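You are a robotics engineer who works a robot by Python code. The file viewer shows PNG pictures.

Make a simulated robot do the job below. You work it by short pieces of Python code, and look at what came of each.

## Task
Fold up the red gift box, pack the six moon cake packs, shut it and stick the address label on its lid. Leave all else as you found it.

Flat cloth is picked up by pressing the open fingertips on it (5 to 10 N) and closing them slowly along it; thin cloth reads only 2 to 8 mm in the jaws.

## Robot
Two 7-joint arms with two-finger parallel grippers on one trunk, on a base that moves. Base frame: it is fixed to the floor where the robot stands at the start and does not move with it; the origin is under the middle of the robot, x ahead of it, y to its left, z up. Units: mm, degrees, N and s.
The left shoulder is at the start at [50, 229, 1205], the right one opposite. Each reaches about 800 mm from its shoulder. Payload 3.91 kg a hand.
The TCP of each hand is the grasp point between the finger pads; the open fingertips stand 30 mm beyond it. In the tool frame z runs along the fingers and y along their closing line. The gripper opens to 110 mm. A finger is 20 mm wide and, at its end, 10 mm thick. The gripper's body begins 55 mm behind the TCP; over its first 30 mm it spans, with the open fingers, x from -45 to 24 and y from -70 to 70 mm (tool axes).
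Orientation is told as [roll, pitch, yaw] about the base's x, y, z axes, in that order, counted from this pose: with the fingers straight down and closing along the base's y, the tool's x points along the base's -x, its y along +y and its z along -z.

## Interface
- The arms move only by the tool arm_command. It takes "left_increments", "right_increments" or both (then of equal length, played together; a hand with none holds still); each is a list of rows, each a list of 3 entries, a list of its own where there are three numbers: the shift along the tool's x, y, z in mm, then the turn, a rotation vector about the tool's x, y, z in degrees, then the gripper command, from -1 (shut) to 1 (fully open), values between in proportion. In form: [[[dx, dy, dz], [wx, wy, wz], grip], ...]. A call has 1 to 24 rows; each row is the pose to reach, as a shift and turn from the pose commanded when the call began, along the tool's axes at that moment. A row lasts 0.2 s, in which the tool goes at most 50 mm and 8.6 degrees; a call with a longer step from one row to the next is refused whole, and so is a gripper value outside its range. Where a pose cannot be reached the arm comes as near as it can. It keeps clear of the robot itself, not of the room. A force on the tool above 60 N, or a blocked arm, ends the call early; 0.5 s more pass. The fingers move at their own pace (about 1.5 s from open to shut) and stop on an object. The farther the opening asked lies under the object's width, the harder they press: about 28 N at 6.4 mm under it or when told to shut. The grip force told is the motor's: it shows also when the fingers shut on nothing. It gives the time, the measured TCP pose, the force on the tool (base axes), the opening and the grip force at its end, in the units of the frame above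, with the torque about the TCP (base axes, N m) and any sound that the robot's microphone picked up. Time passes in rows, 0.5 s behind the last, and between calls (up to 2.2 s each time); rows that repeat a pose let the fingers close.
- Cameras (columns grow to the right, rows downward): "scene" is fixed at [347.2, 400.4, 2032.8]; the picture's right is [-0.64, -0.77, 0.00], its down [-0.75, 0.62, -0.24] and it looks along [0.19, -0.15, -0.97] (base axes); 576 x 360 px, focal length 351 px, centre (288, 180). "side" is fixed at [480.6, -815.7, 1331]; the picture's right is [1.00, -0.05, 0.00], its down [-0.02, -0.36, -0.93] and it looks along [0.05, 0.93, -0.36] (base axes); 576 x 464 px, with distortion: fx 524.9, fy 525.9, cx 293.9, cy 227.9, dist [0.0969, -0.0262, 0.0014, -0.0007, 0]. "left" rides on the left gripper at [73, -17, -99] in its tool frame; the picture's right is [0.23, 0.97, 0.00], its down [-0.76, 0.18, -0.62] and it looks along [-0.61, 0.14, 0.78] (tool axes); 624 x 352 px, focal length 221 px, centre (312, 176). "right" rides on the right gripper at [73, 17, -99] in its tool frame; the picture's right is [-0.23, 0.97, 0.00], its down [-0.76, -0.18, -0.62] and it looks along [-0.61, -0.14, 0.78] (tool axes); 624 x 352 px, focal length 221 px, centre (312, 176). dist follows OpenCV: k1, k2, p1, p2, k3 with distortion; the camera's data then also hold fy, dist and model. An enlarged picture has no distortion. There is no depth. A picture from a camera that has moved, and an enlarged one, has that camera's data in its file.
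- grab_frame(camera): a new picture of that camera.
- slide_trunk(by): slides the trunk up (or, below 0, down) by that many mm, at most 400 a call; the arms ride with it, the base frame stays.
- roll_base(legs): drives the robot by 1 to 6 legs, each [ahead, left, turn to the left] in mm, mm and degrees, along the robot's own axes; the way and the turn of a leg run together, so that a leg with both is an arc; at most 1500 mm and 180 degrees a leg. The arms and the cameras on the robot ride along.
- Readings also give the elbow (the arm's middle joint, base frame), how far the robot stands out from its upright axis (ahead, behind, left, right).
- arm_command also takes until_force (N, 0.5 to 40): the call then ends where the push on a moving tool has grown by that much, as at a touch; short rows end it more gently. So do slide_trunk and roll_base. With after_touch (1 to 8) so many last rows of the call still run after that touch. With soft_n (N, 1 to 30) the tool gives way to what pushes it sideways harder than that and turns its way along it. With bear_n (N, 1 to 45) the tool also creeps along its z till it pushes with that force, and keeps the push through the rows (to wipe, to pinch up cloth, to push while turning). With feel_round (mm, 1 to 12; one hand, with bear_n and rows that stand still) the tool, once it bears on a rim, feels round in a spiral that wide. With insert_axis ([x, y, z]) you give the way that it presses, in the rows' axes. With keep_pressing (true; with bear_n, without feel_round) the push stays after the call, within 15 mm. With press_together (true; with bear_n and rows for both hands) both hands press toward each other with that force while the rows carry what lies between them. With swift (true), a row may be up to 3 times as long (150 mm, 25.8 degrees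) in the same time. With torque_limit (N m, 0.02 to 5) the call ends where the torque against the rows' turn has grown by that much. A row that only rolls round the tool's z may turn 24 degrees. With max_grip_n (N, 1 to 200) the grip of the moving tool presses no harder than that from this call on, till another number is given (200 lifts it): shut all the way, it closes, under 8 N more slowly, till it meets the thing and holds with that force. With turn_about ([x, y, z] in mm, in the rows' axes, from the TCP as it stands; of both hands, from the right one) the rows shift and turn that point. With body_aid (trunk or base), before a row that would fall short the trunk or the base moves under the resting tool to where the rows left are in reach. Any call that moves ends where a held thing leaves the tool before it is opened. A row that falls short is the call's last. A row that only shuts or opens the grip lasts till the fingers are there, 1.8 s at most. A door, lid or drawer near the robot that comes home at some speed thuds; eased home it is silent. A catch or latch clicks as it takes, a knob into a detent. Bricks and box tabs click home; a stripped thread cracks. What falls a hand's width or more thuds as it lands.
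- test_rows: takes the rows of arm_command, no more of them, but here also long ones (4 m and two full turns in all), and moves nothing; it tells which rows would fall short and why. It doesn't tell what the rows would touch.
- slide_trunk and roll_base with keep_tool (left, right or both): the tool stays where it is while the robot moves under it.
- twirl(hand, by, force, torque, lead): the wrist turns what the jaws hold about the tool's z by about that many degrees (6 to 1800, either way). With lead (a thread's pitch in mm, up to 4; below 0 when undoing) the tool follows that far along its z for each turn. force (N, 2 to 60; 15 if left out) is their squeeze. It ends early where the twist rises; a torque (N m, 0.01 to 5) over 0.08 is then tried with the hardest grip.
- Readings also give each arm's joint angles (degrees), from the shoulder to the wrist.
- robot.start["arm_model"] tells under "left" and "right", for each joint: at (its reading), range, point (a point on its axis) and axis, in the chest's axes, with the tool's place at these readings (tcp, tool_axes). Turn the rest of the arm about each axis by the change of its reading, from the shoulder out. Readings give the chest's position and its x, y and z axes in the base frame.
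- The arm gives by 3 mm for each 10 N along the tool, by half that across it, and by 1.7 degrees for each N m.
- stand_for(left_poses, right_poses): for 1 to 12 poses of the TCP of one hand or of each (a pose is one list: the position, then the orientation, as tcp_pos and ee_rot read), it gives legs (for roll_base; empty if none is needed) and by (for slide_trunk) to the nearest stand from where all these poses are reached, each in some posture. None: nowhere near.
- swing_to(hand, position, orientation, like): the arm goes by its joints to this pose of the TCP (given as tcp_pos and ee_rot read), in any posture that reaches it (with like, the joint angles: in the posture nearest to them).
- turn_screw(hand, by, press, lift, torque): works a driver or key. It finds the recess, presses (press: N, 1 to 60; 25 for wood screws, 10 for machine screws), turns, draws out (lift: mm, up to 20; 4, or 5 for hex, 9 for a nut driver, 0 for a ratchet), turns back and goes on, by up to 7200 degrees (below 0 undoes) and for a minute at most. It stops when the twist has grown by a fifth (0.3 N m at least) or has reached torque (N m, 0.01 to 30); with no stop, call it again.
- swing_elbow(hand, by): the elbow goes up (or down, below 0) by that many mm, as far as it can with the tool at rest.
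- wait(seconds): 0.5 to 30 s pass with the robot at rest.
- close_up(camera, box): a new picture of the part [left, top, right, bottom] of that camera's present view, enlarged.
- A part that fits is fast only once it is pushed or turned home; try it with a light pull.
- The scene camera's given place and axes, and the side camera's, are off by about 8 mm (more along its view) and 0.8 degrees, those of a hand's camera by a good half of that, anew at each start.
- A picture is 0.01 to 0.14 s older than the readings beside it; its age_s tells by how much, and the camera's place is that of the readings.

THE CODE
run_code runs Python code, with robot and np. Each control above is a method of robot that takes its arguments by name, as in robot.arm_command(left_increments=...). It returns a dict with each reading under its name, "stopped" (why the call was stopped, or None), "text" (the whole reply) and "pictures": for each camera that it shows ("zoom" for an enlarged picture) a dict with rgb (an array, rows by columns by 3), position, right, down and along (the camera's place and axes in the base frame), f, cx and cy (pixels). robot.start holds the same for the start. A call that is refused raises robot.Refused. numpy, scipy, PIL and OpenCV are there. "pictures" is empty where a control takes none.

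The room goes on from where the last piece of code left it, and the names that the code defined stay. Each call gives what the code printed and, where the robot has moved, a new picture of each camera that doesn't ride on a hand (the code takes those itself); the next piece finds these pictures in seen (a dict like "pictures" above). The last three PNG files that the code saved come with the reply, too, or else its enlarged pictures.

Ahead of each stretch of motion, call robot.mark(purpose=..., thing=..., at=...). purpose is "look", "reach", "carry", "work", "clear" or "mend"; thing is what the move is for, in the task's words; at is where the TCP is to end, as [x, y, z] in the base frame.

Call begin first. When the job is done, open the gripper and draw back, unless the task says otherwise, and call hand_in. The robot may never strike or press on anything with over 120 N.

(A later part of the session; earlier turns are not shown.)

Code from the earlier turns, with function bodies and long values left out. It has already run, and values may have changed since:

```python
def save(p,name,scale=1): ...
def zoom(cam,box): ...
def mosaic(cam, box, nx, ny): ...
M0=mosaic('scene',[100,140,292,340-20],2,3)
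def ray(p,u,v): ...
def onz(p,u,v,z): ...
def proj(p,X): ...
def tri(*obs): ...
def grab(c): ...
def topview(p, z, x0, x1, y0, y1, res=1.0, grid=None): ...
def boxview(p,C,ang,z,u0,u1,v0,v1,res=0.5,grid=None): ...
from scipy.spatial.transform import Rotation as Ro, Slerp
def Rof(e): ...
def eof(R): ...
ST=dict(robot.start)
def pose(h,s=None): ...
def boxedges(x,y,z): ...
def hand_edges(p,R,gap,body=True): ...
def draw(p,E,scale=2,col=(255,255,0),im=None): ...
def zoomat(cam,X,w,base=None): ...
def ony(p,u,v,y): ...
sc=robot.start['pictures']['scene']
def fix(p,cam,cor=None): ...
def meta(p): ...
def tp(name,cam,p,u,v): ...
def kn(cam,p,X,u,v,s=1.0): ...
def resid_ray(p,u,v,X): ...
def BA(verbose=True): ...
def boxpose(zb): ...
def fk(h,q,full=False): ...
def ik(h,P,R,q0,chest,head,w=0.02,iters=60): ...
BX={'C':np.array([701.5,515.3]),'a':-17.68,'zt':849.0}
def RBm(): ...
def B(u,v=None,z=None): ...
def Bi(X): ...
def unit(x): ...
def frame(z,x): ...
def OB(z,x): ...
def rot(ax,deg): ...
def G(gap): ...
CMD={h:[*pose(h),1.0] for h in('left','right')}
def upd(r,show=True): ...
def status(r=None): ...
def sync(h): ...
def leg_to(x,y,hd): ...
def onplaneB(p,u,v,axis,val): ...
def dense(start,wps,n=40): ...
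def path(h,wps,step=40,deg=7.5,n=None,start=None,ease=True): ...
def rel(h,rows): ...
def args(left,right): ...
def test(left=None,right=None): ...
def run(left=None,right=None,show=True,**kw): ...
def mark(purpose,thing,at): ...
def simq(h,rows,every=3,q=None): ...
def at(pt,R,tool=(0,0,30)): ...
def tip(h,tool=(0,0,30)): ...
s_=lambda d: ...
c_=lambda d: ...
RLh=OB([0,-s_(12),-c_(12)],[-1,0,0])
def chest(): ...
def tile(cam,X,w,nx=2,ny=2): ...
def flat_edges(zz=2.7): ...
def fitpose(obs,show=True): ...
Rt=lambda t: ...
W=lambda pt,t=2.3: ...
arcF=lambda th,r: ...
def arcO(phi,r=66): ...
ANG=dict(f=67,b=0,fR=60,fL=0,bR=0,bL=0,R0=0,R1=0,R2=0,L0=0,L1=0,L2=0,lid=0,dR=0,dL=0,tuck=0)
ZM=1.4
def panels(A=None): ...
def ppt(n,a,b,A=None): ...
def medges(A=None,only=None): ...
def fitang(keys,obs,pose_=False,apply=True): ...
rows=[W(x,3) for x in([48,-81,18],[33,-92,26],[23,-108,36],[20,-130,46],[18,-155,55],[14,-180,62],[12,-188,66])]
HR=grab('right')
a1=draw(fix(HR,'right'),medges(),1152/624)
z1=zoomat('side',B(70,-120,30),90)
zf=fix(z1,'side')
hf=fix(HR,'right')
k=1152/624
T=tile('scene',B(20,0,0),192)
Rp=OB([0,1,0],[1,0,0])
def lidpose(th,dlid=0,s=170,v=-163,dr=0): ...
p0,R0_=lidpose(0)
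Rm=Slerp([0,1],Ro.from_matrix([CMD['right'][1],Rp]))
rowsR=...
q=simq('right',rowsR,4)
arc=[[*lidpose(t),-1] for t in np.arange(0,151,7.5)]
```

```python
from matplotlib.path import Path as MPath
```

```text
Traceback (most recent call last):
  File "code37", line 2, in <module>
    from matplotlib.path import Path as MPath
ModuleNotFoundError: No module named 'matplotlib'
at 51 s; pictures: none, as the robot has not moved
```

```python
def boxpts(x,y,z,d=5):
    g=[np.linspace(a,b,max(2,int(abs(b-a)/d)+1)) for a,b in(x,y,z)]
    X=np.stack(np.meshgrid(*g,indexing='ij'),-1).reshape(-1,3)
    m=sum((X[:,k]==g[k][0])|(X[:,k]==g[k][-1]) for k in range(3))>0
    return X[m]
def handpts(h,gap):
    H={};g=gap/2
    for s,n in((1,'+'),(-1,'-')):
        H['tip'+n]=boxpts((-10,10),(s*g,s*(g+10)),(2,30),3)
        H['shank'+n]=np.vstack([boxpts((-11,11),(s*g,s*(g+16)),(-42,2),4),boxpts((-13,13),(s*(g+3),s*(g+18)),(-70,-42),5)])
    H['body']=np.vstack([boxpts((-24,24),(-56,56),(-105,-55),7),boxpts((-45,-24),(-18,18),(-98,-58),7),boxpts((-30,30),(-30,30),(-145,-105),10)])
    cy=17 if h=='right' else -17
    H['cam']=np.vstack([boxpts((66,100),(cy-16,cy+16),(-126,-88),7),boxpts((30,70),(cy/2-6,cy/2+6),(-135,-118),8)])
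    H['wrist']=boxpts((-38,38),(-38,38),(-228,-145),14)
    return H
def dpoly(X,o,e1,e2,poly):
    n=np.cross(e1,e2);d=X-o;a=np.stack([d@e1,d@e2],1);hh=d@n
    inside=np.zeros(len(X),bool);dm=np.full(len(X),1e9)
    for p,q in zip(poly,np.roll(poly,-1,0)):
        t=np.clip(((a-p)@(q-p))/((q-p)@(q-p)),0,1);dm=np.minimum(dm,np.linalg.norm(a-p-t[:,None]*(q-p),axis=1))
        if p[1]!=q[1]: inside^=((p[1]>a[:,1])!=(q[1]>a[:,1]))&(a[:,0]<(q[0]-p[0])*(a[:,1]-p[1])/(q[1]-p[1])+p[0])
    return np.hypot(np.where(inside,0,dm),hh)-1.4
def dbox(X,c,half,ang=0):
    Y=np.abs((X-c)@Ro.from_euler('z',ang,degrees=True).as_matrix())-half
    return np.linalg.norm(np.maximum(Y,0),axis=1)+np.minimum(Y.max(1),0)
f0=lambda u,v,z:onz(fix(sc,'scene'),u,v,z)
tc=[onz(fix(M0,'scene'),388,1027,850),f0(55,166,850),f0(424,82,850)];print(tc)
e_=unit(tc[2]-tc[0]);ta=np.degrees(np.arctan2(e_[1],e_[0]))+90
TAB=((tc[1]+tc[2])/2-[0,0,40],np.array([np.linalg.norm(tc[1]-tc[0])/2,np.linalg.norm(tc[2]-tc[0])/2,40]),ta);print(TAB)
OBS={'table':TAB}
for n,(u,v) in {'g1':(127,167),'g2':(169,122),'p1':(299,144.5),'y1':(327,126.5),'p2':(348,60.5),'y2':(369,46.5)}.items():
    c=f0(u,v,876);OBS[n]=(np.array([c[0],c[1],863]),np.array([36,36,13]),0);print(n,c,Bi(c))
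OBS['disp']=(np.array([612,-170,890]),np.array([62,64,40]),2)
OBS['stand']=(np.array([960,55,1000]),np.array([100,215,150]),2)
def clear(h,p,R,g,A=None,other=None,thr=12,elbow=None):
    out=[];H={k:v@R.T+p for k,v in handpts(h,(g+1)*55).items()}
    P=panels(A)
    if elbow is not None:
        w=p+R@[0,0,-190];H['fore']=np.linspace(w,elbow,25)
    for k,X in H.items():
        Xb=Bi(X);off=43 if k=='fore' else 0
        for n,pp in P.items():
            d=dpoly(Xb,*pp).min()-off
            if d<thr: out.append((round(d,1),k,n))
        for n,o in OBS.items():
            d=dbox(X,*o).min()-off
            if d<thr: out.append((round(d,1),k,n))
    if other is not None:
        from scipy.spatial import cKDTree
        oh='left' if h=='right' else 'right'
        Y=np.vstack(list(handpts(oh,(other[2]+1)*55).values()))@other[1].T+other[0];t=cKDTree(Y)
        for k,X in H.items():
            d=t.query(X)[0].min()-(43 if k=='fore' else 0)
            if d<thr+10: out.append((round(d,1),k,'OTHER'))
    return [(float(a),b,c) for a,b,c in sorted(out)]
def check(h,rows,A=None,other=None,thr=12,q=None,every=1):
    q=np.array(ST[h+'_joint angles']) if q is None else q;c,hd=chest()
    for i,(p,R,g) in enumerate(rows):
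        q,e,er,pts=ik(h,p,R,q,c,hd)
        if i%every and i!=len(rows)-1: continue
        o=other[min(i,len(other)-1)] if (other is not None and isinstance(other[0],list)) else other
        cl=clear(h,p,R,g,A[i] if isinstance(A,list) else A,o,thr,pts[3])
        if cl or e>2: print(h[0],i,np.round(Bi(p)),('IK %.0f'%e if e>2 else ''),cl[:6])
    return q
q=check('right',rowsR)
ths=np.arange(0,151,7.5)
_=check('right',arc,[{'b':t} for t in ths],q=q,every=2)
Lside=[at([0,238,4],RLh),RLh,-1]
_=check('left',[Lside]*len(ths),[{'b':t} for t in ths],every=2,thr=20)
```

```text
[array([502.5, 790.5, 850. ]), array([1140.6,  805.2,  850. ]), array([ 535. , -405.7,  850. ])]
(array([837.8, 199.7, 810. ]), array([319.1, 598.3,  40. ]), np.float64(1.557674505663087))
g1 [960.6 610.8 876. ] [213.1 180.1  26. ]
g2 [1002.2  405.4  876. ] [319.4  -0.4  26. ]
p1 [642.5 111.8 876. ] [  75.2 -395.3   26. ]
y1 [629.5  -6.2 876. ] [ 101.4 -511.1   26. ]
p2 [ 773.2 -238.5  876. ] [ 313.  -683.8   26. ]
y2 [ 765.8 -337.5  876. ] [ 338.3 -779.8   26. ]
r 0 [-249. -163.    1.]  [(-1.4, 'shank+', 'dR'), (-1.4, 'shank-', 'dR'), (-1.4, 'tip+', 'dR'), (-1.4, 'tip-', 'dR')]
r 2 [-244. -163.   45.]  [(-1.4, 'shank+', 'dR'), (-1.4, 'shank-', 'dR'), (-1.4, 'tip+', 'dR'), (-1.4, 'tip-', 'dR')]
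r 4 [-227. -163.   86.]  [(-1.4, 'shank+', 'dR'), (-1.4, 'shank-', 'dR'), (-1.4, 'tip+', 'dR'), (-1.4, 'tip-', 'dR')]
r 6 [-200. -163.  122.]  [(-1.4, 'shank+', 'dR'), (-1.4, 'shank-', 'dR'), (-1.4, 'tip+', 'dR'), (-1.4, 'tip-', 'dR')]
r 8 [-164. -163.  149.]  [(-1.4, 'shank+', 'dR'), (-1.4, 'shank-', 'dR'), (-1.4, 'tip+', 'dR'), (-1.4, 'tip-', 'dR')]
r 10 [-123. -163.  166.]  [(-1.4, 'shank+', 'dR'), (-1.4, 'shank-', 'dR'), (-1.4, 'tip+', 'dR'), (-1.4, 'tip-', 'dR')]
r 12 [ -79. -163.  171.]  [(-1.4, 'shank+', 'dR'), (-1.4, 'shank-', 'dR'), (-1.4, 'tip+', 'dR'), (-1.4, 'tip-', 'dR')]
r 14 [ -36. -163.  166.]  [(-1.4, 'shank+', 'dR'), (-1.4, 'shank-', 'dR'), (-1.4, 'tip+', 'dR'), (-1.4, 'tip-', 'dR')]
r 16 [   5. -163.  149.]  [(-1.4, 'shank+', 'dR'), (-1.4, 'shank-', 'dR'), (-1.4, 'tip+', 'dR'), (-1.4, 'tip-', 'dR')]
r 18 [  41. -163.  122.]  [(-1.4, 'shank+', 'dR'), (-1.4, 'shank-', 'dR'), (-1.4, 'tip+', 'dR'), (-1.4, 'tip-', 'dR')]
r 20 [  68. -163.   86.]  [(-1.4, 'shank+', 'dR'), (-1.4, 'shank-', 'dR'), (-1.4, 'tip+', 'dR'), (-1.4, 'tip-', 'dR'), (1.1, 'tip+', 'fR'), (2.1, 'tip-', 'fR')]
l 0 [ -0. 244.  33.]  [(-0.9, 'tip+', 'L2'), (1.2, 'tip-', 'L2'), (1.9, 'tip+', 'table'), (4.0, 'tip-', 'table')]
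l 2 [ -0. 244.  33.]  [(-0.9, 'tip+', 'L2'), (1.2, 'tip-', 'L2'), (1.9, 'tip+', 'table'), (4.0, 'tip-', 'table')]
l 4 [ -0. 244.  33.]  [(-0.9, 'tip+', 'L2'), (1.2, 'tip-', 'L2'), (1.9, 'tip+', 'table'), (4.0, 'tip-', 'table')]
l 6 [ -0. 244.  33.]  [(-0.9, 'tip+', 'L2'), (1.2, 'tip-', 'L2'), (1.9, 'tip+', 'table'), (4.0, 'tip-', 'table')]
l 8 [ -0. 244.  33.]  [(-0.9, 'tip+', 'L2'), (1.2, 'tip-', 'L2'), (1.9, 'tip+', 'table'), (4.0, 'tip-', 'table')]
l 10 [ -0. 244.  33.]  [(-0.9, 'tip+', 'L2'), (1.2, 'tip-', 'L2'), (1.9, 'tip+', 'table'), (4.0, 'tip-', 'table')]
l 12 [ -0. 244.  33.]  [(-0.9, 'tip+', 'L2'), (1.2, 'tip-', 'L2'), (1.9, 'tip+', 'table'), (4.0, 'tip-', 'table')]
l 14 [ -0. 244.  33.]  [(-0.9, 'tip+', 'L2'), (1.2, 'tip-', 'L2'), (1.9, 'tip+', 'table'), (4.0, 'tip-', 'table')]
l 16 [ -0. 244.  33.]  [(-0.9, 'tip+', 'L2'), (1.2, 'tip-', 'L2'), (1.9, 'tip+', 'table'), (4.0, 'tip-', 'table')]
l 18 [ -0. 244.  33.]  [(-0.9, 'tip+', 'L2'), (1.2, 'tip-', 'L2'), (1.9, 'tip+', 'table'), (4.0, 'tip-', 'table')]
l 20 [ -0. 244.  33.]  [(-0.9, 'tip+', 'L2'), (1.2, 'tip-', 'L2'), (1.9, 'tip+', 'table'), (4.0, 'tip-', 'table')]
at 51 s; pictures: none, as the robot has not moved
```

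```python
VP=-174
p0,_=lidpose(0,v=VP)
rowsR=path('right',[[B(-110,-250,115),Rm(.35).as_matrix(),G(90)],[B(-215,-275,75),Rm(.8).as_matrix(),G(60)],[B(-249.5,-240,8),Rp,G(44)],[B(-249.5,-205,ZM),Rp,G(40)],[p0,Rp,G(34)]],step=36,deg=8)
pl,Rl,_=CMD['left']
rowsL=[[pl+[0,0,6],Rl,-1],[pl+[0,0,16],Rl,-1]]
rowsL+=path('left',[[at([0,130,42],RLh),RLh,-1],[at([0,205,42],RLh),RLh,-1],[at([0,238,24],RLh),RLh,-1]],n=len(rowsR)-6,start=rowsL[-1])
mark('reach','red gift box lid',p0)
r=run(rowsL,rowsR)
print(tip('left'))
T=tile('scene',B(-40,0,0),224)
save(draw(T,medges(),1.3),'t.png')
HR=grab('right');HL=grab('left')
save(np.vstack([draw(fix(HR,'right'),medges(),2),draw(fix(HL,'left'),medges(),2)]),'h.png')
```

```text
t 55.6 stopped: None
  left tcpB [ -1.  243.   37.8] err [ -1.2  -0.9 -15.5] dR0.3 F_B [ 0.5  1.  -0.1] T [0.01, 0.0, 0.01] gap 0.0 22.1 q [48, 49, -53, 89, 74, -86, 31]
  right tcpB [-247.7 -174.6    2.2] err [ 1.5 -1.1  0.8] dR0.1 F_B [-1.   0.1  0.4] T [-0.01, -0.01, -0.04] gap 34.4 0.1 q [11, 64, -71, 104, -10, 52, -55]
  > left joints allow a turn about the tool's z of: [200.0, -140.0]
  > right joints allow a turn about the tool's z of: [260.0, -160.0]
[ -0.9 236.6   8.5]
at 56 s; pictures: scene, side, t.png, h.png
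```

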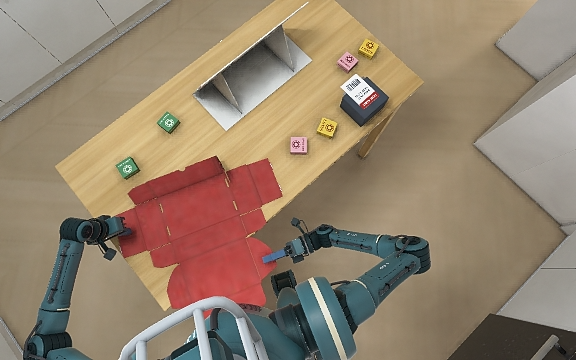

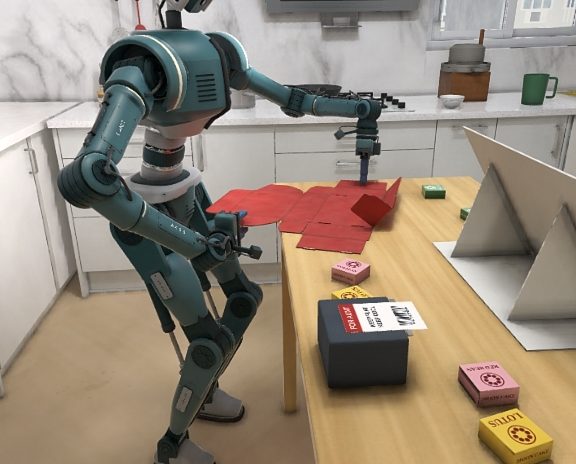

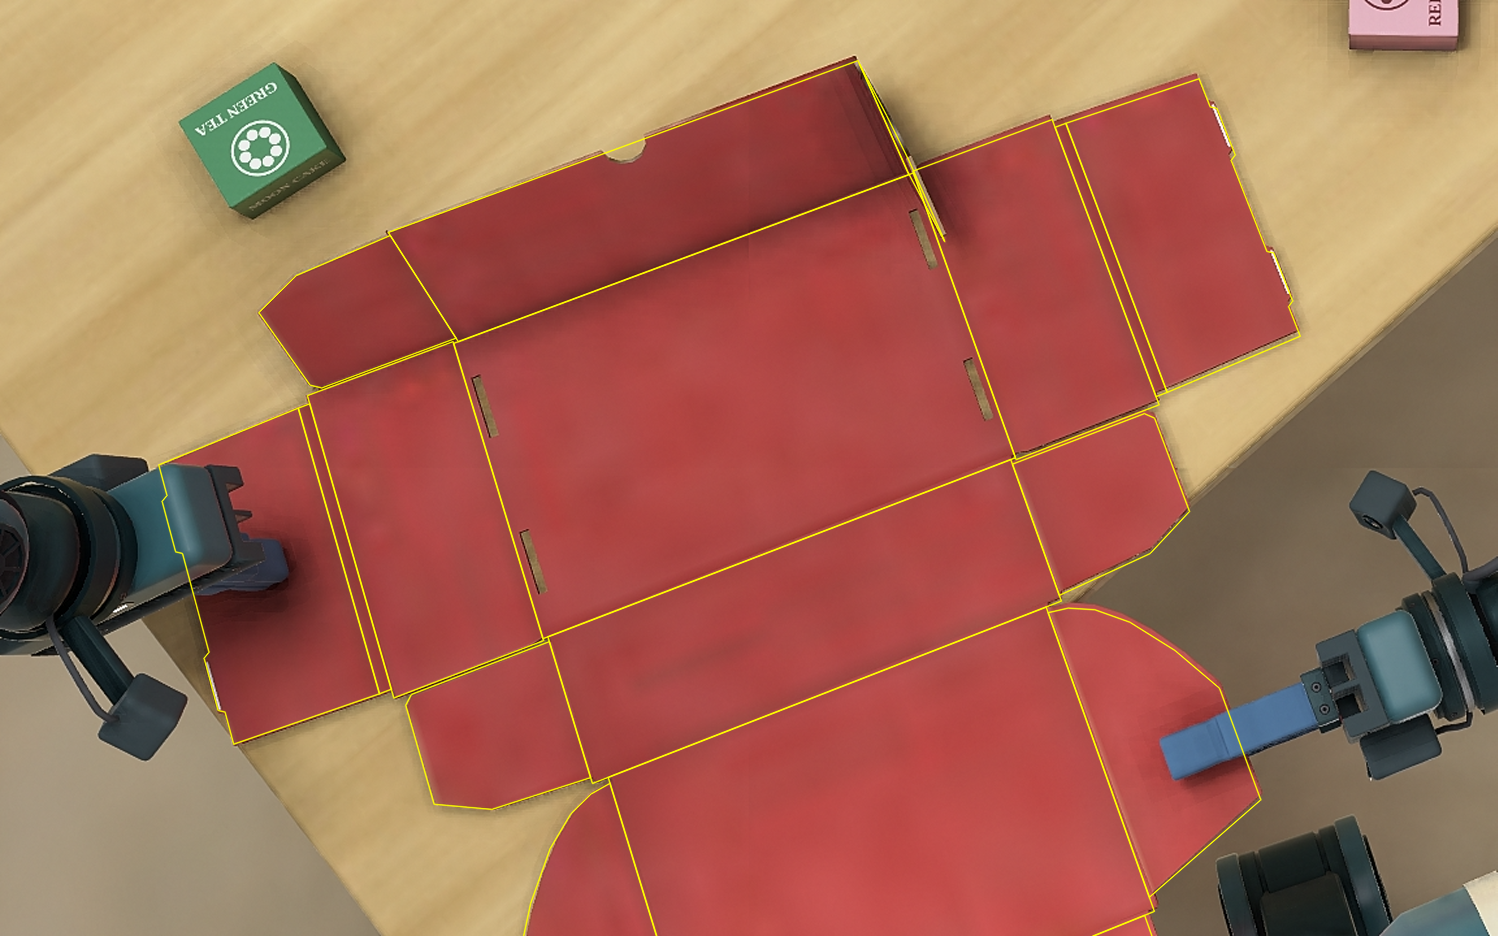

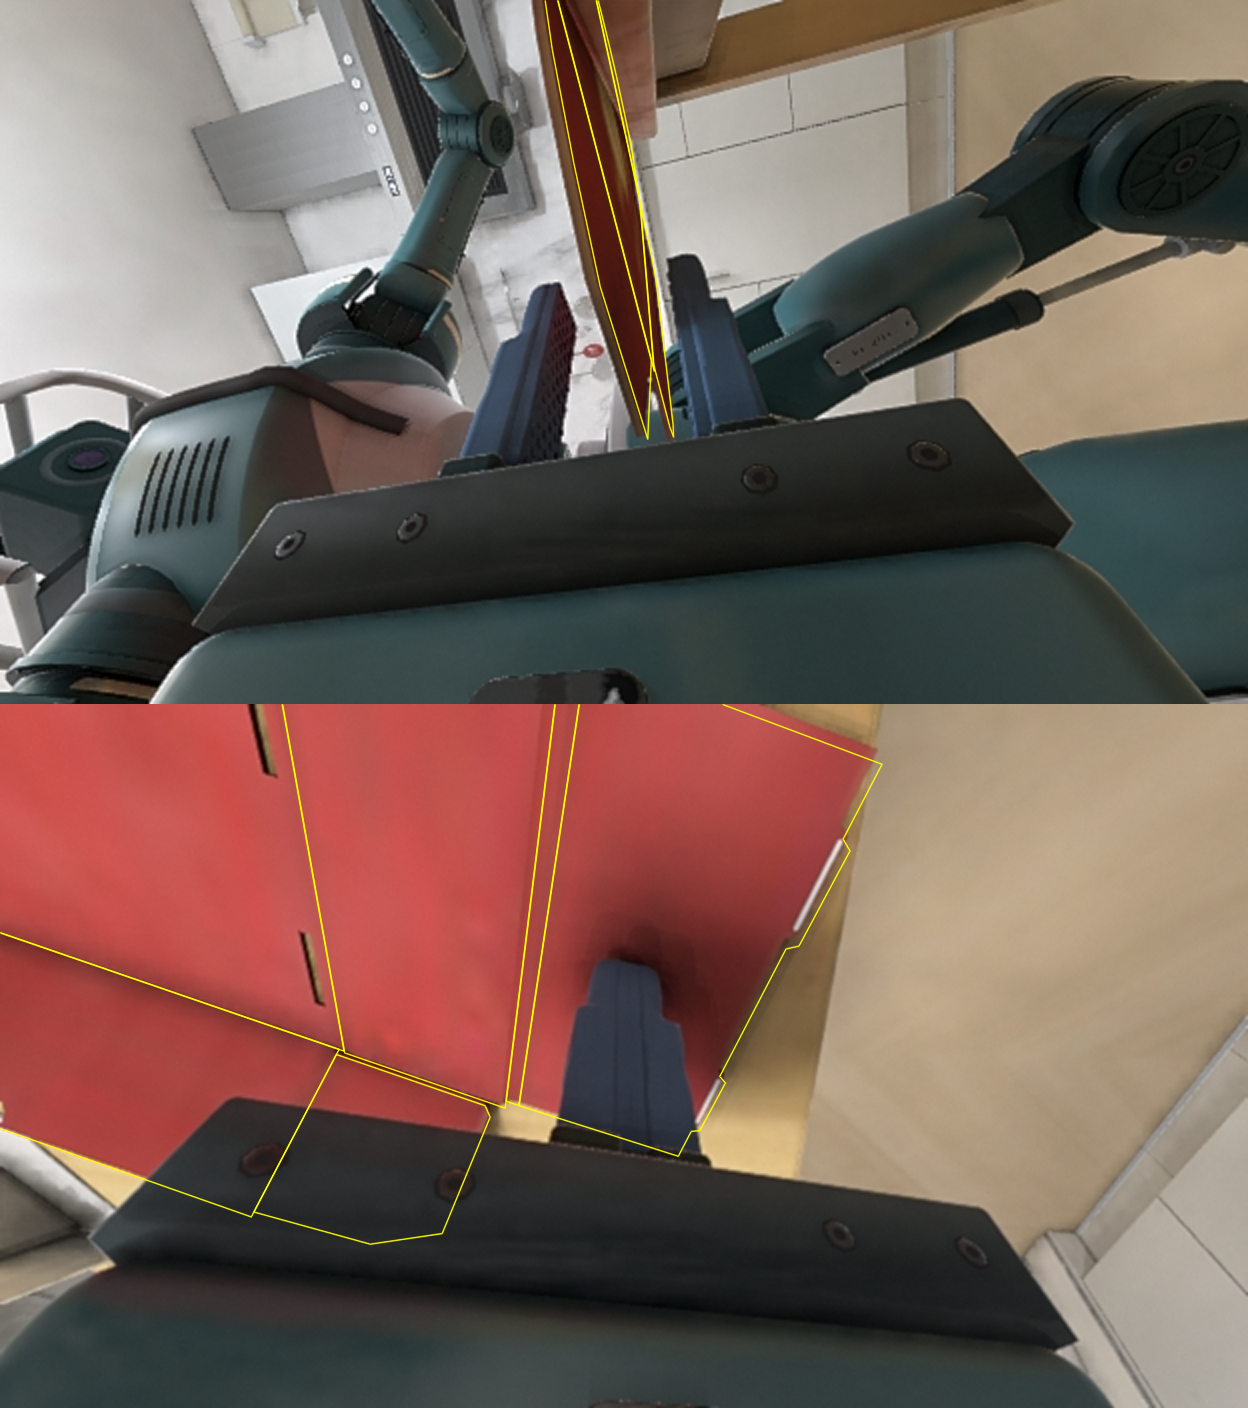

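```python
sync('left')
mark('work','red gift box',at([0,237,4],RLh))
p,R,g=CMD['left']
r=run([[p-[0,0,4],R,-1]]*5,None,bear_n=24,keep_pressing=True,insert_axis=[float(x) for x in R.T@[0,0,-1]])
print(tip('left'))
def lidpose(th,dlid=0,s=168.5,v=VP,dr=0):
    o=np.array([-81,v,ZM])+(75.5+dr)*np.array([-c_(th),0,s_(th)]);t=th+dlid;up=np.array([-c_(t),0,s_(t)])
    return B(o+(s-75.5)*up),OB([0,1,0],-up)
mark('work','red gift box back wall',lidpose(60)[0])
rows=[[*lidpose(0),-1]]+[[*lidpose(t,dr=-min(1,t/40)),-1] for t in(3,9,16,24,32,40,48,55,60)]
r=run(None,rows)
ANG['b']=60
z1=zoomat('side',B(-100,-60,70),200)
save(draw(fix(z1,'side'),medges(),2),'z.png')
```

```text
t 56.8 stopped: None
  left tcpB [ -1.5 243.9  32.3] err [-0.2  1.1 -1.5] dR0.4 F_B [-6.7  1.7 25.1] T [0.05, 0.21, 0.01] gap 0.0 22.3 q [47, 48, -53, 89, 74, -85, 31]
  right tcpB [-250.6 -175.3    1.2] err [-1.5 -0.8 -0.2] dR0.1 F_B [-0.1 -1.  -0.6] T [0.0, 0.02, 0.01] gap 34.4 0.0 q [11, 64, -71, 104, -10, 52, -55]
  > left_mean force: [-4.9, 2.77, 19.98]
  > left_still pressing with: 24
  > right_mean force: [0.02, 0.24, 0.32]
  > left joints allow a turn about the tool's z of: [200.0, -160.0]
[ -1.2 237.5   3. ]
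t 59.6 stopped: None
  left tcpB [  0.8 241.   32.3] err [ 1.3 -3.5  0. ] dR0.4 F_B [-3.7  1.2 23.3] T [0.01, 0.13, 0.14] gap 0.0 21.9 q [47, 48, -53, 88, 74, -85, 31]
  right tcpB [-168.1 -177.9  144.9] err [-4.4 -2.6 -1.6] dR0.4 F_B [-1.9 -2.5  0.1] T [-0.41, -0.1, -0.09] gap 2.1 28.1 q [38, 74, -75, 118, -5, 47, 26]
  > left_still pressing with: 24
  > right joints allow a turn about the tool's z of: [160.0, -250.0]
at 60 s; pictures: scene, side, z.png
```

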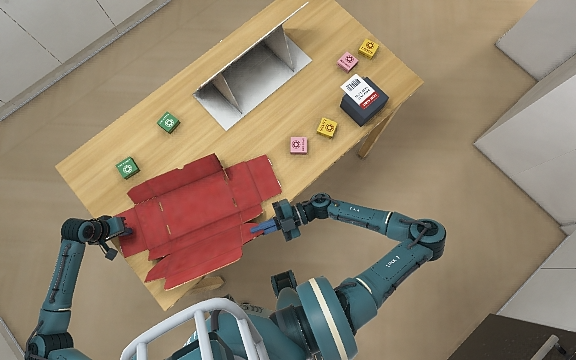

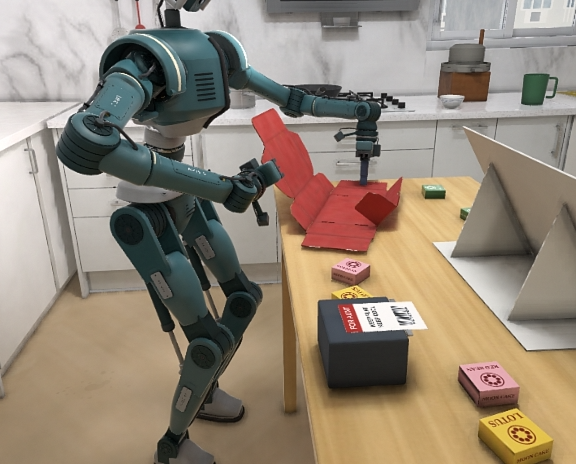

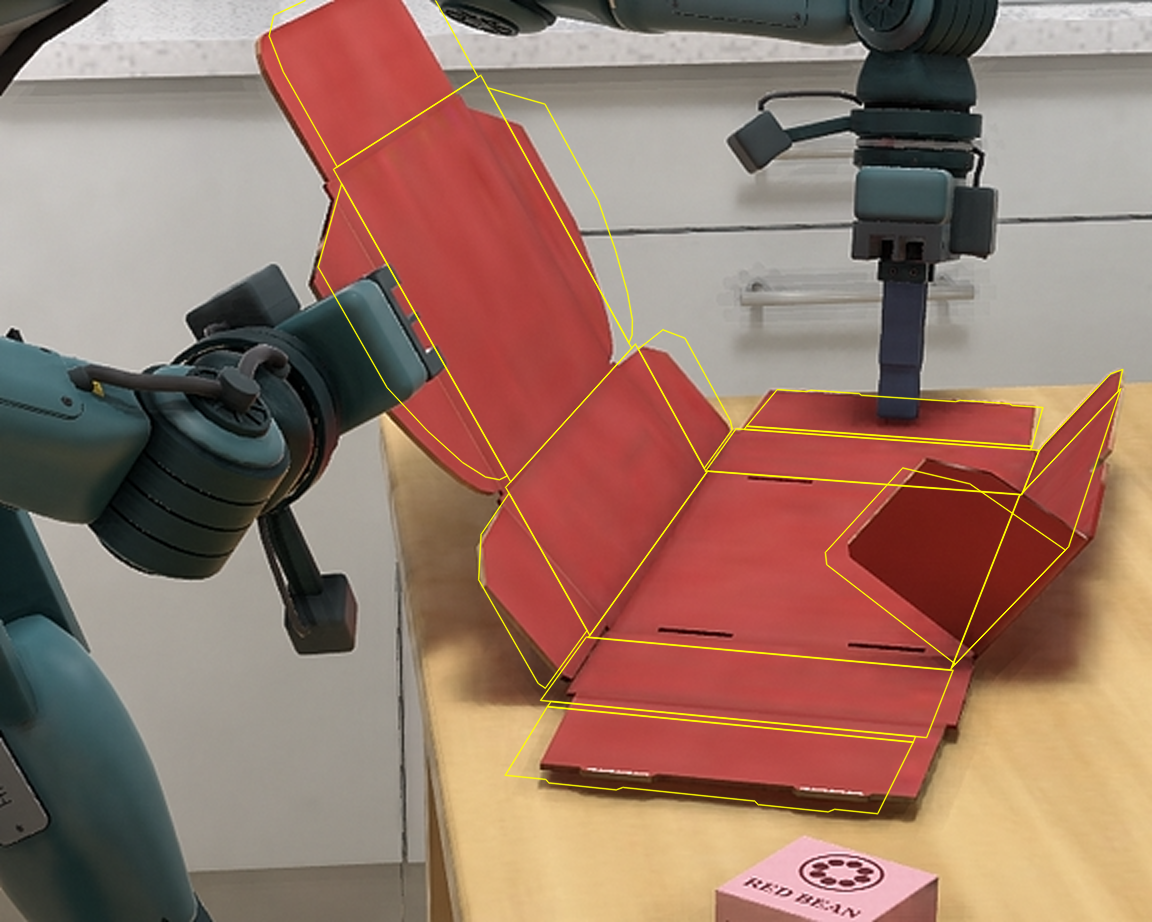

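```python
T=tile('scene',B(-20,0,0),224)
save(draw(T,medges(),1.3),'t.png')
```

```text
at 60 s; pictures: t.png
```

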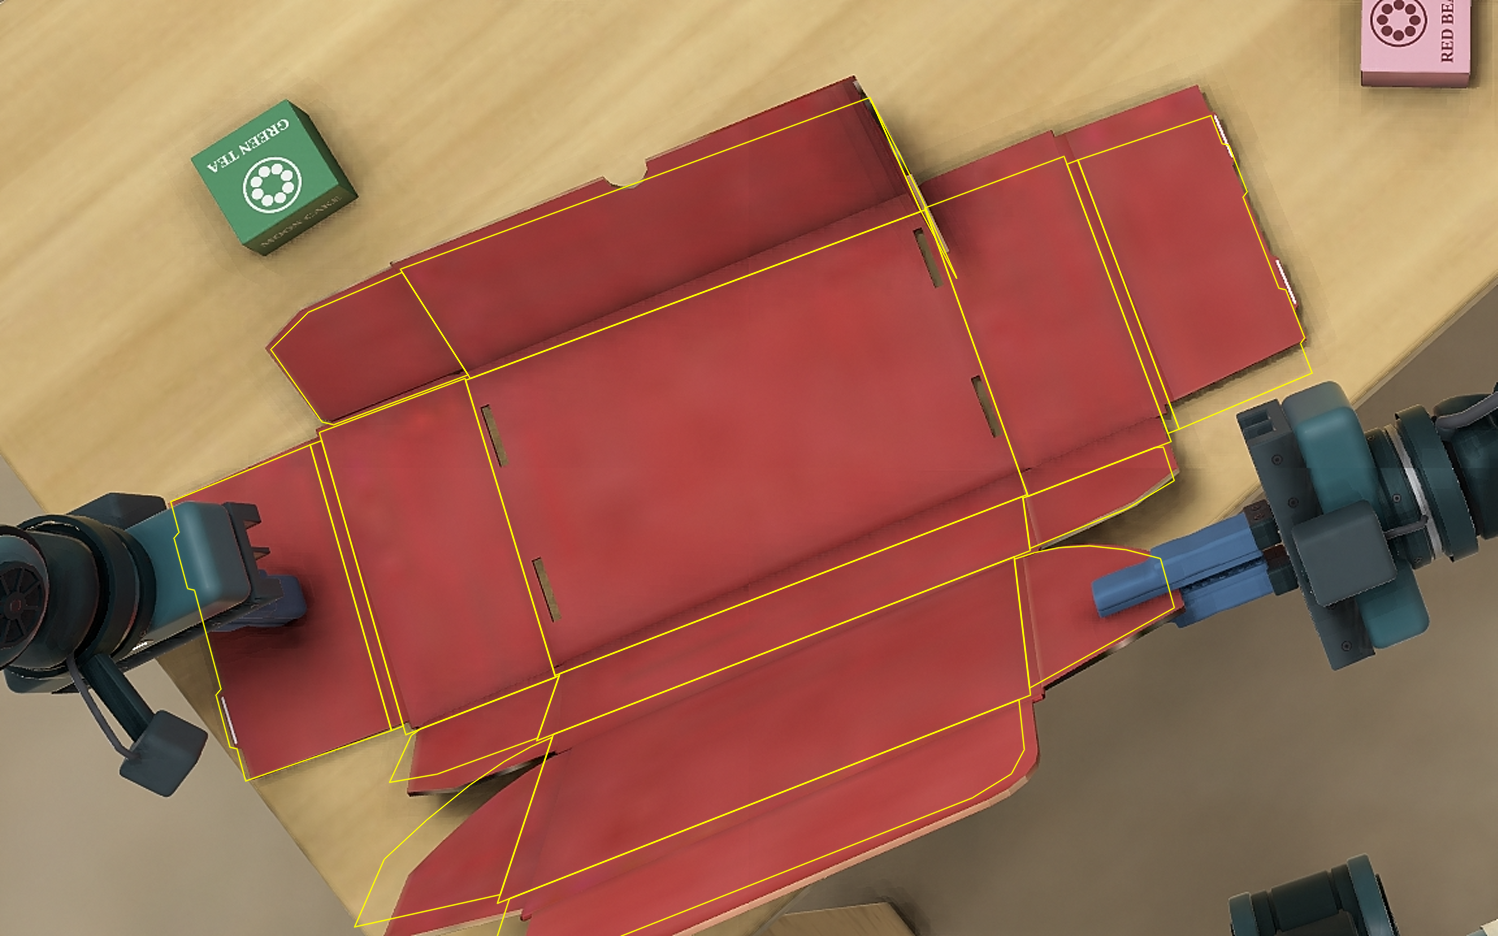

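```python
k=1.3
C,a=fitpose([(T,246/k,779/k,(-73.5,279,2.7)),(T,1199/k,86/k,(73.5,-279,7)),(T,1304/k,340/k,(-73.5,-279,7)),(T,495/k,435/k,(42,117,2.7)),(T,547/k,589/k,(-42,117,2.7)),(T,928/k,258/k,(42,-117,5)),(T,985/k,406/k,(-42,-117,5))])
BX.update(C=C+Ro.from_euler('z',a,degrees=True).apply([-1.5,0,0])[:2],a=a)
zf=fix(z1,'side')
fitang(['b','lid'],[(zf,500/2,493/2,'b',-121,75.5),(zf,326/2,185/2,'lid',-113,155),(zf,612/2,362/2,'b',118,75.5),(zf,467/2,107/2,'lid',113,155),(T,1043/k,697/k,'lid',-113,155),(T,523/k,918/k,'lid',113,155)])
p,R=pose('right');print('tcp',Bi(p),'cmd',Bi(CMD['right'][0]));print(np.round(RBm().T@R,3).tolist())
o,e1,e2,_=panels()['lid'];d=Bi(p)-o;print('in lid frame',d@e1,d@e2,d@np.cross(e1,e2))
```

```text
C [708.  506.8] a -17.47 res [1.8 1.  0.7 0.6 0.8 0.4 0.6] shift in old frame [ 8.2 -0.6]
{'b': 49.8, 'lid': 10.0} pose [] res [6.1 2.4 2.9 7.  2.5 1. ]
tcp [-179.6 -172.4  144.9] cmd [-176.2 -168.6  146.5]
[[0.501, -0.865, 0.027], [-0.02, 0.02, 1.0], [-0.865, -0.501, -0.007]]
in lid frame -172.3696821070781 100.02675164018783 -1.121720754340684
at 60 s; pictures: none, as the robot has not moved
```

```python
sync('left');p,R,g=CMD['left']
r=run([[p,R,-1]]*2,None,bear_n=38,keep_pressing=True,insert_axis=[float(x) for x in R.T@[0,0,-1]],show=False)
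VP=-171.5
def lidpose(th,dlid=0,s=170.5,v=None,dr=0):
    o=np.array([-79.5,VP if v is None else v,ZM])+(75.5+dr)*np.array([-c_(th),0,s_(th)]);t=th+dlid;up=np.array([-c_(t),0,s_(t)])
    return B(o+(s-75.5)*up),OB([0,1,0],-up)
seq=[(57,9,0),(65,8,-1),(73,7,-2),(81,6,-2.5),(89,5,-2.5),(97,4,-2.5),(105,3,-2.5),(113,2,-2.5),(121,1,-2),(129,0,-2),(135,-1,-2),(139,-2,-2)]
rows=[[*lidpose(t,d,dr=e),-1] for t,d,e in seq]
mark('work','red gift box back wall',rows[-1][0])
r=run(None,rows)
ANG.update(b=139,lid=-2)
z1=zoomat('side',B(20,-60,70),160)
save(draw(fix(z1,'side'),medges(),2),'z.png')
T=tile('scene',B(20,0,0),224)
save(draw(T,medges(),1.3),'t.png')
HR=grab('right');HL=grab('left')
save(np.vstack([draw(fix(HR,'right'),medges(),2),draw(fix(HL,'left'),medges(),2)]),'h.png')
```

```text
t 63.0 stopped: None
  left tcpB [  0.8 241.9  32. ] err [ 0.2 -0.1 -0.1] dR0.3 F_B [-8.5  0.8 38.4] T [0.01, 0.28, 0.06] gap 0.0 22.4 q [47, 48, -53, 88, 74, -85, 30]
  right tcpB [  44.9 -173.   121. ] err [-1.  -1.3  6.6] dR1.0 F_B [ 2.9 -2.8  5.8] T [-0.08, 0.16, 0.27] gap 2.1 28.1 q [63, 39, -88, 57, -2, 73, 112]
  > left_still pressing with: 38
  > right joints allow a turn about the tool's z of: [70.0, -310.0]
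at 63 s; pictures: scene, side, z.png, t.png, h.png
```

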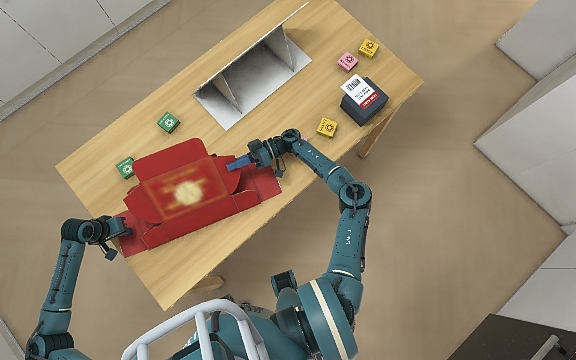

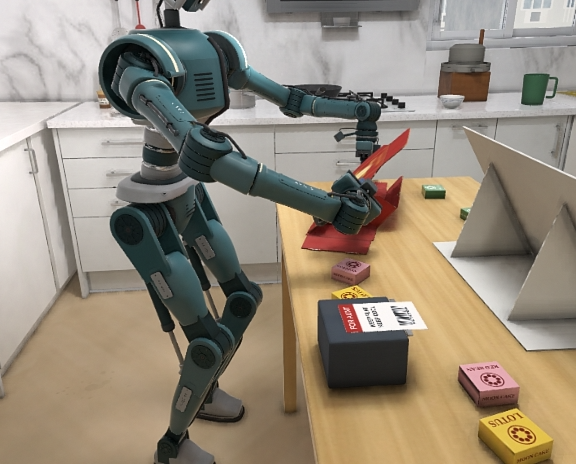

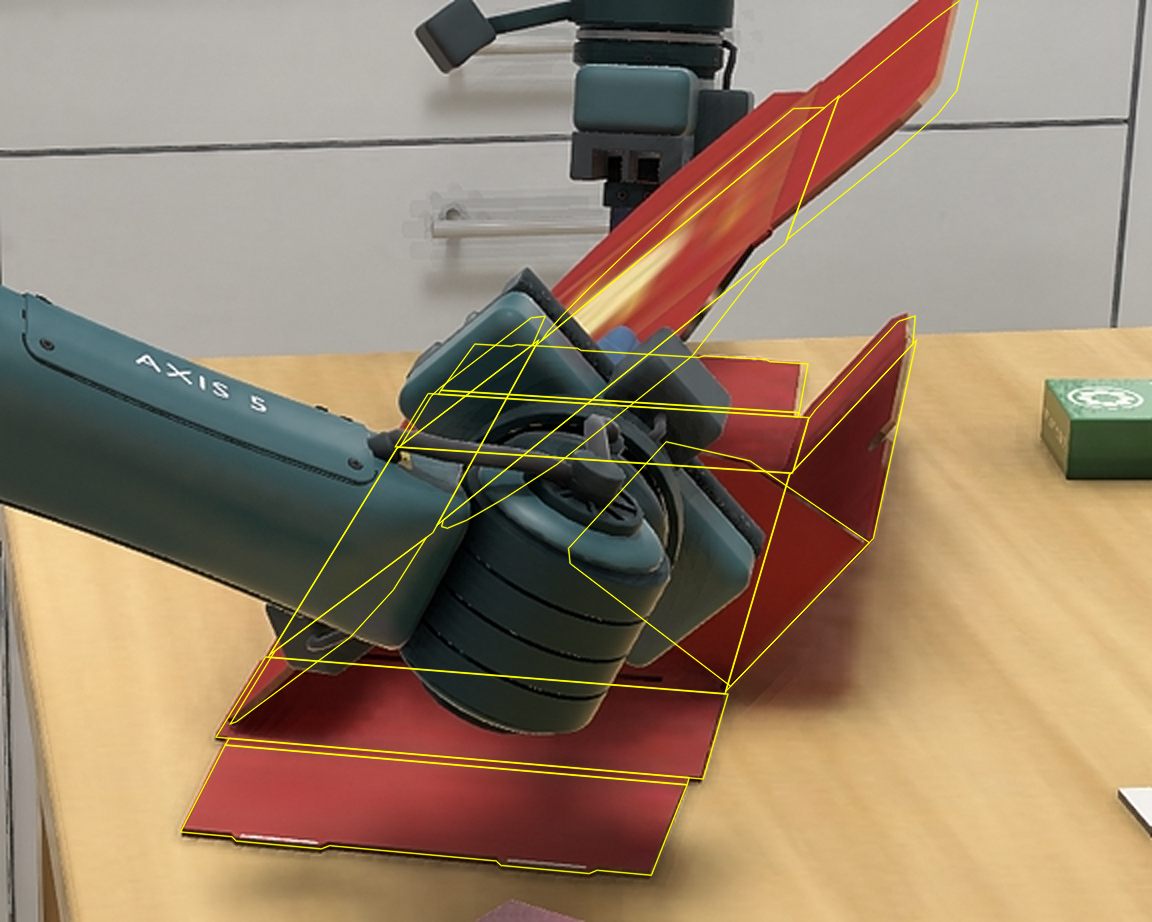

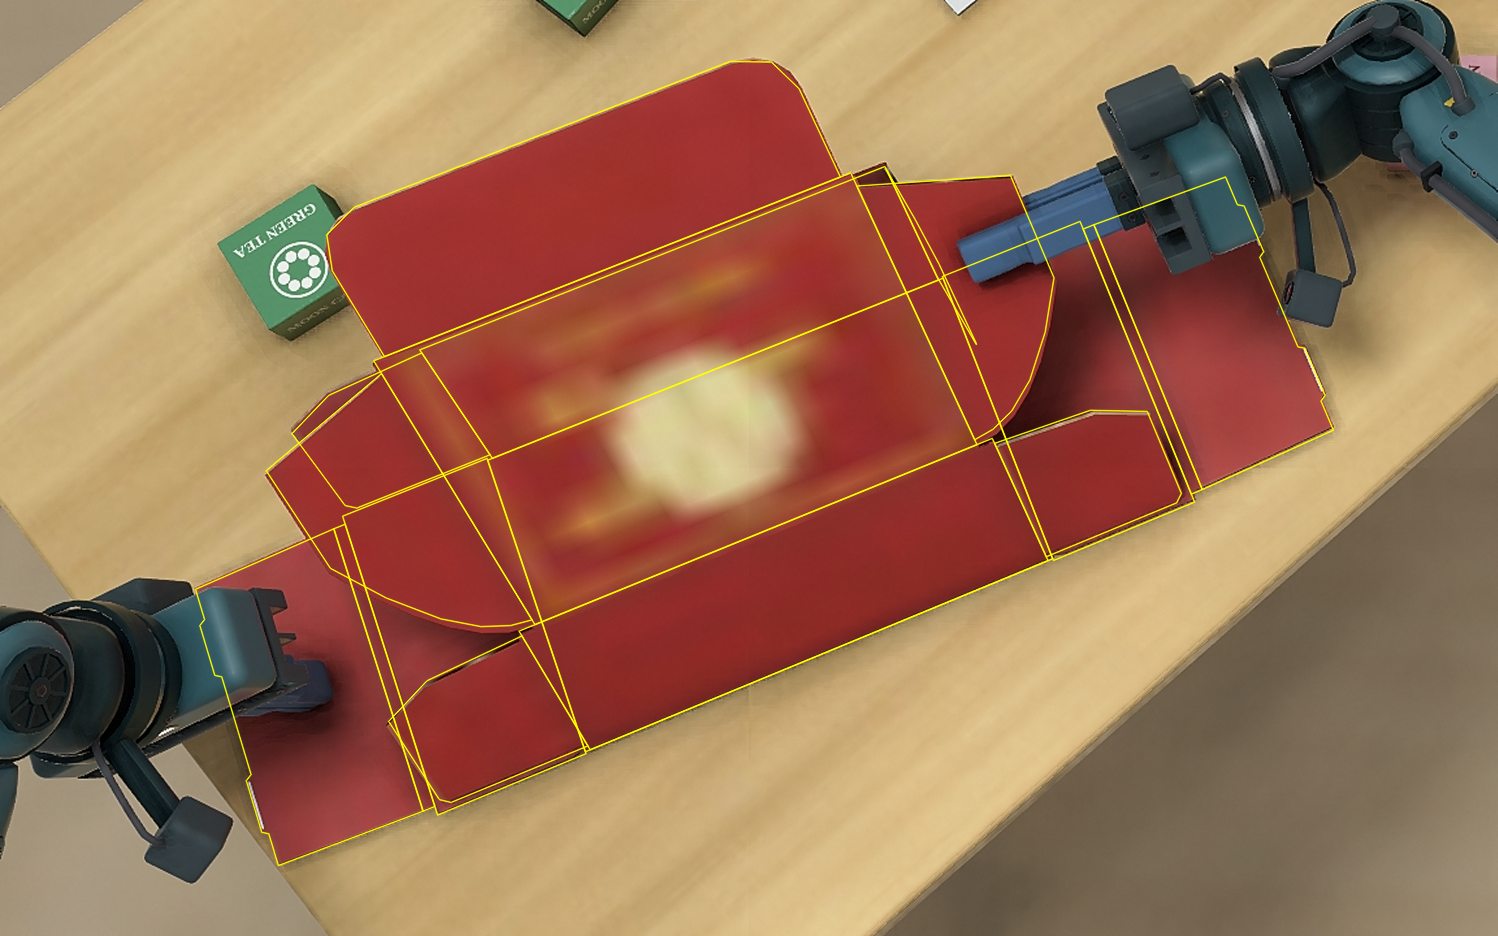

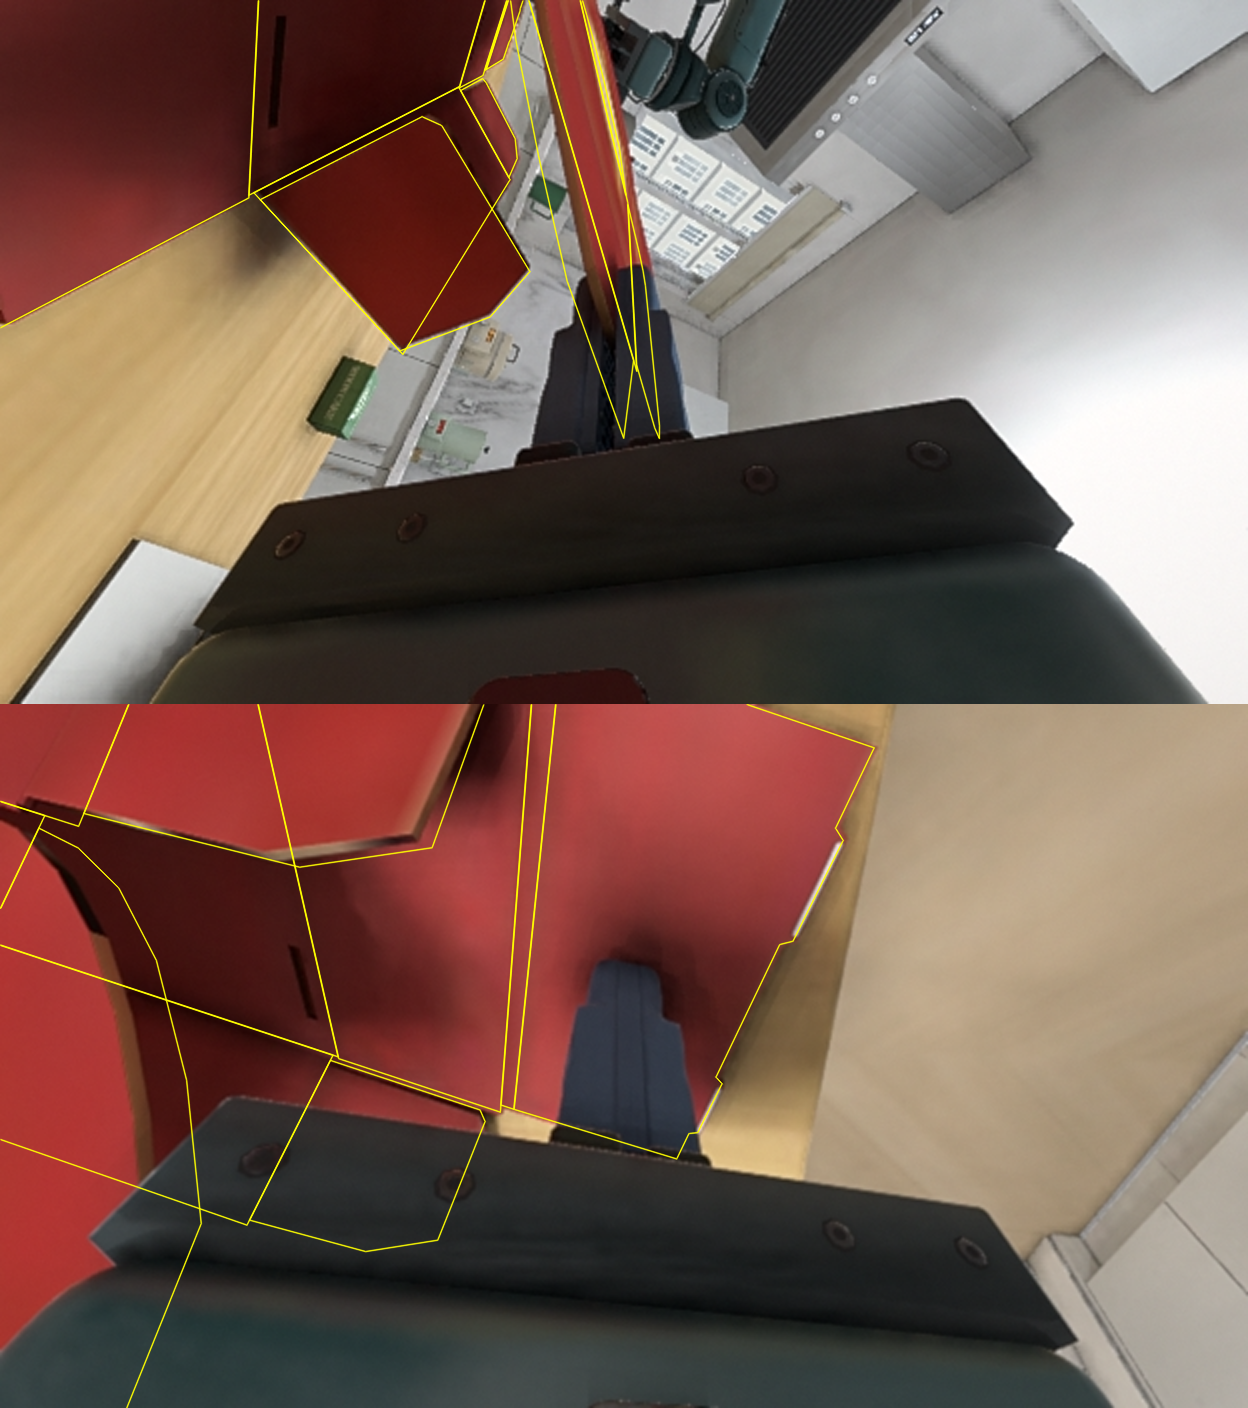

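```python
seq=[(144,-5,-1),(150,-10,-0.5),(155,-15,0),(157,-17,0),(157,-17,0)]
rows=[[*lidpose(t,d,dr=e),-1] for t,d,e in seq]
mark('work','red gift box back wall',rows[-1][0])
r=run(None,rows)
ANG.update(b=153,lid=-15)
z1=zoomat('side',B(20,-60,70),160)
T=tile('scene',B(20,0,0),224)
save(draw(T,medges(),1.3),'t.png')
HR=grab('right');HL=grab('left')
save(np.vstack([draw(fix(HR,'right'),medges(),2),draw(fix(HL,'left'),medges(),2)]),'h.png')
```

```text
t 64.0 stopped: None
  left tcpB [  0.7 241.8  32.1] err [ 0.1 -0.1  0. ] dR0.2 F_B [-8.   0.2 37.4] T [-0.04, 0.26, 0.08] gap 0.0 22.5 q [47, 48, -53, 88, 74, -85, 30]
  right tcpB [  60.7 -172.4  100. ] err [-2.2 -0.2  8. ] dR1.9 F_B [ 0.4 -1.1  9.9] T [0.27, 0.63, 0.45] gap 4.3 27.6 q [62, 32, -88, 43, -1, 80, 114]
  > left_still pressing with: 38
  > right joints allow a turn about the tool's z of: [70.0, -300.0]
at 65 s; pictures: scene, side, t.png, h.png
```

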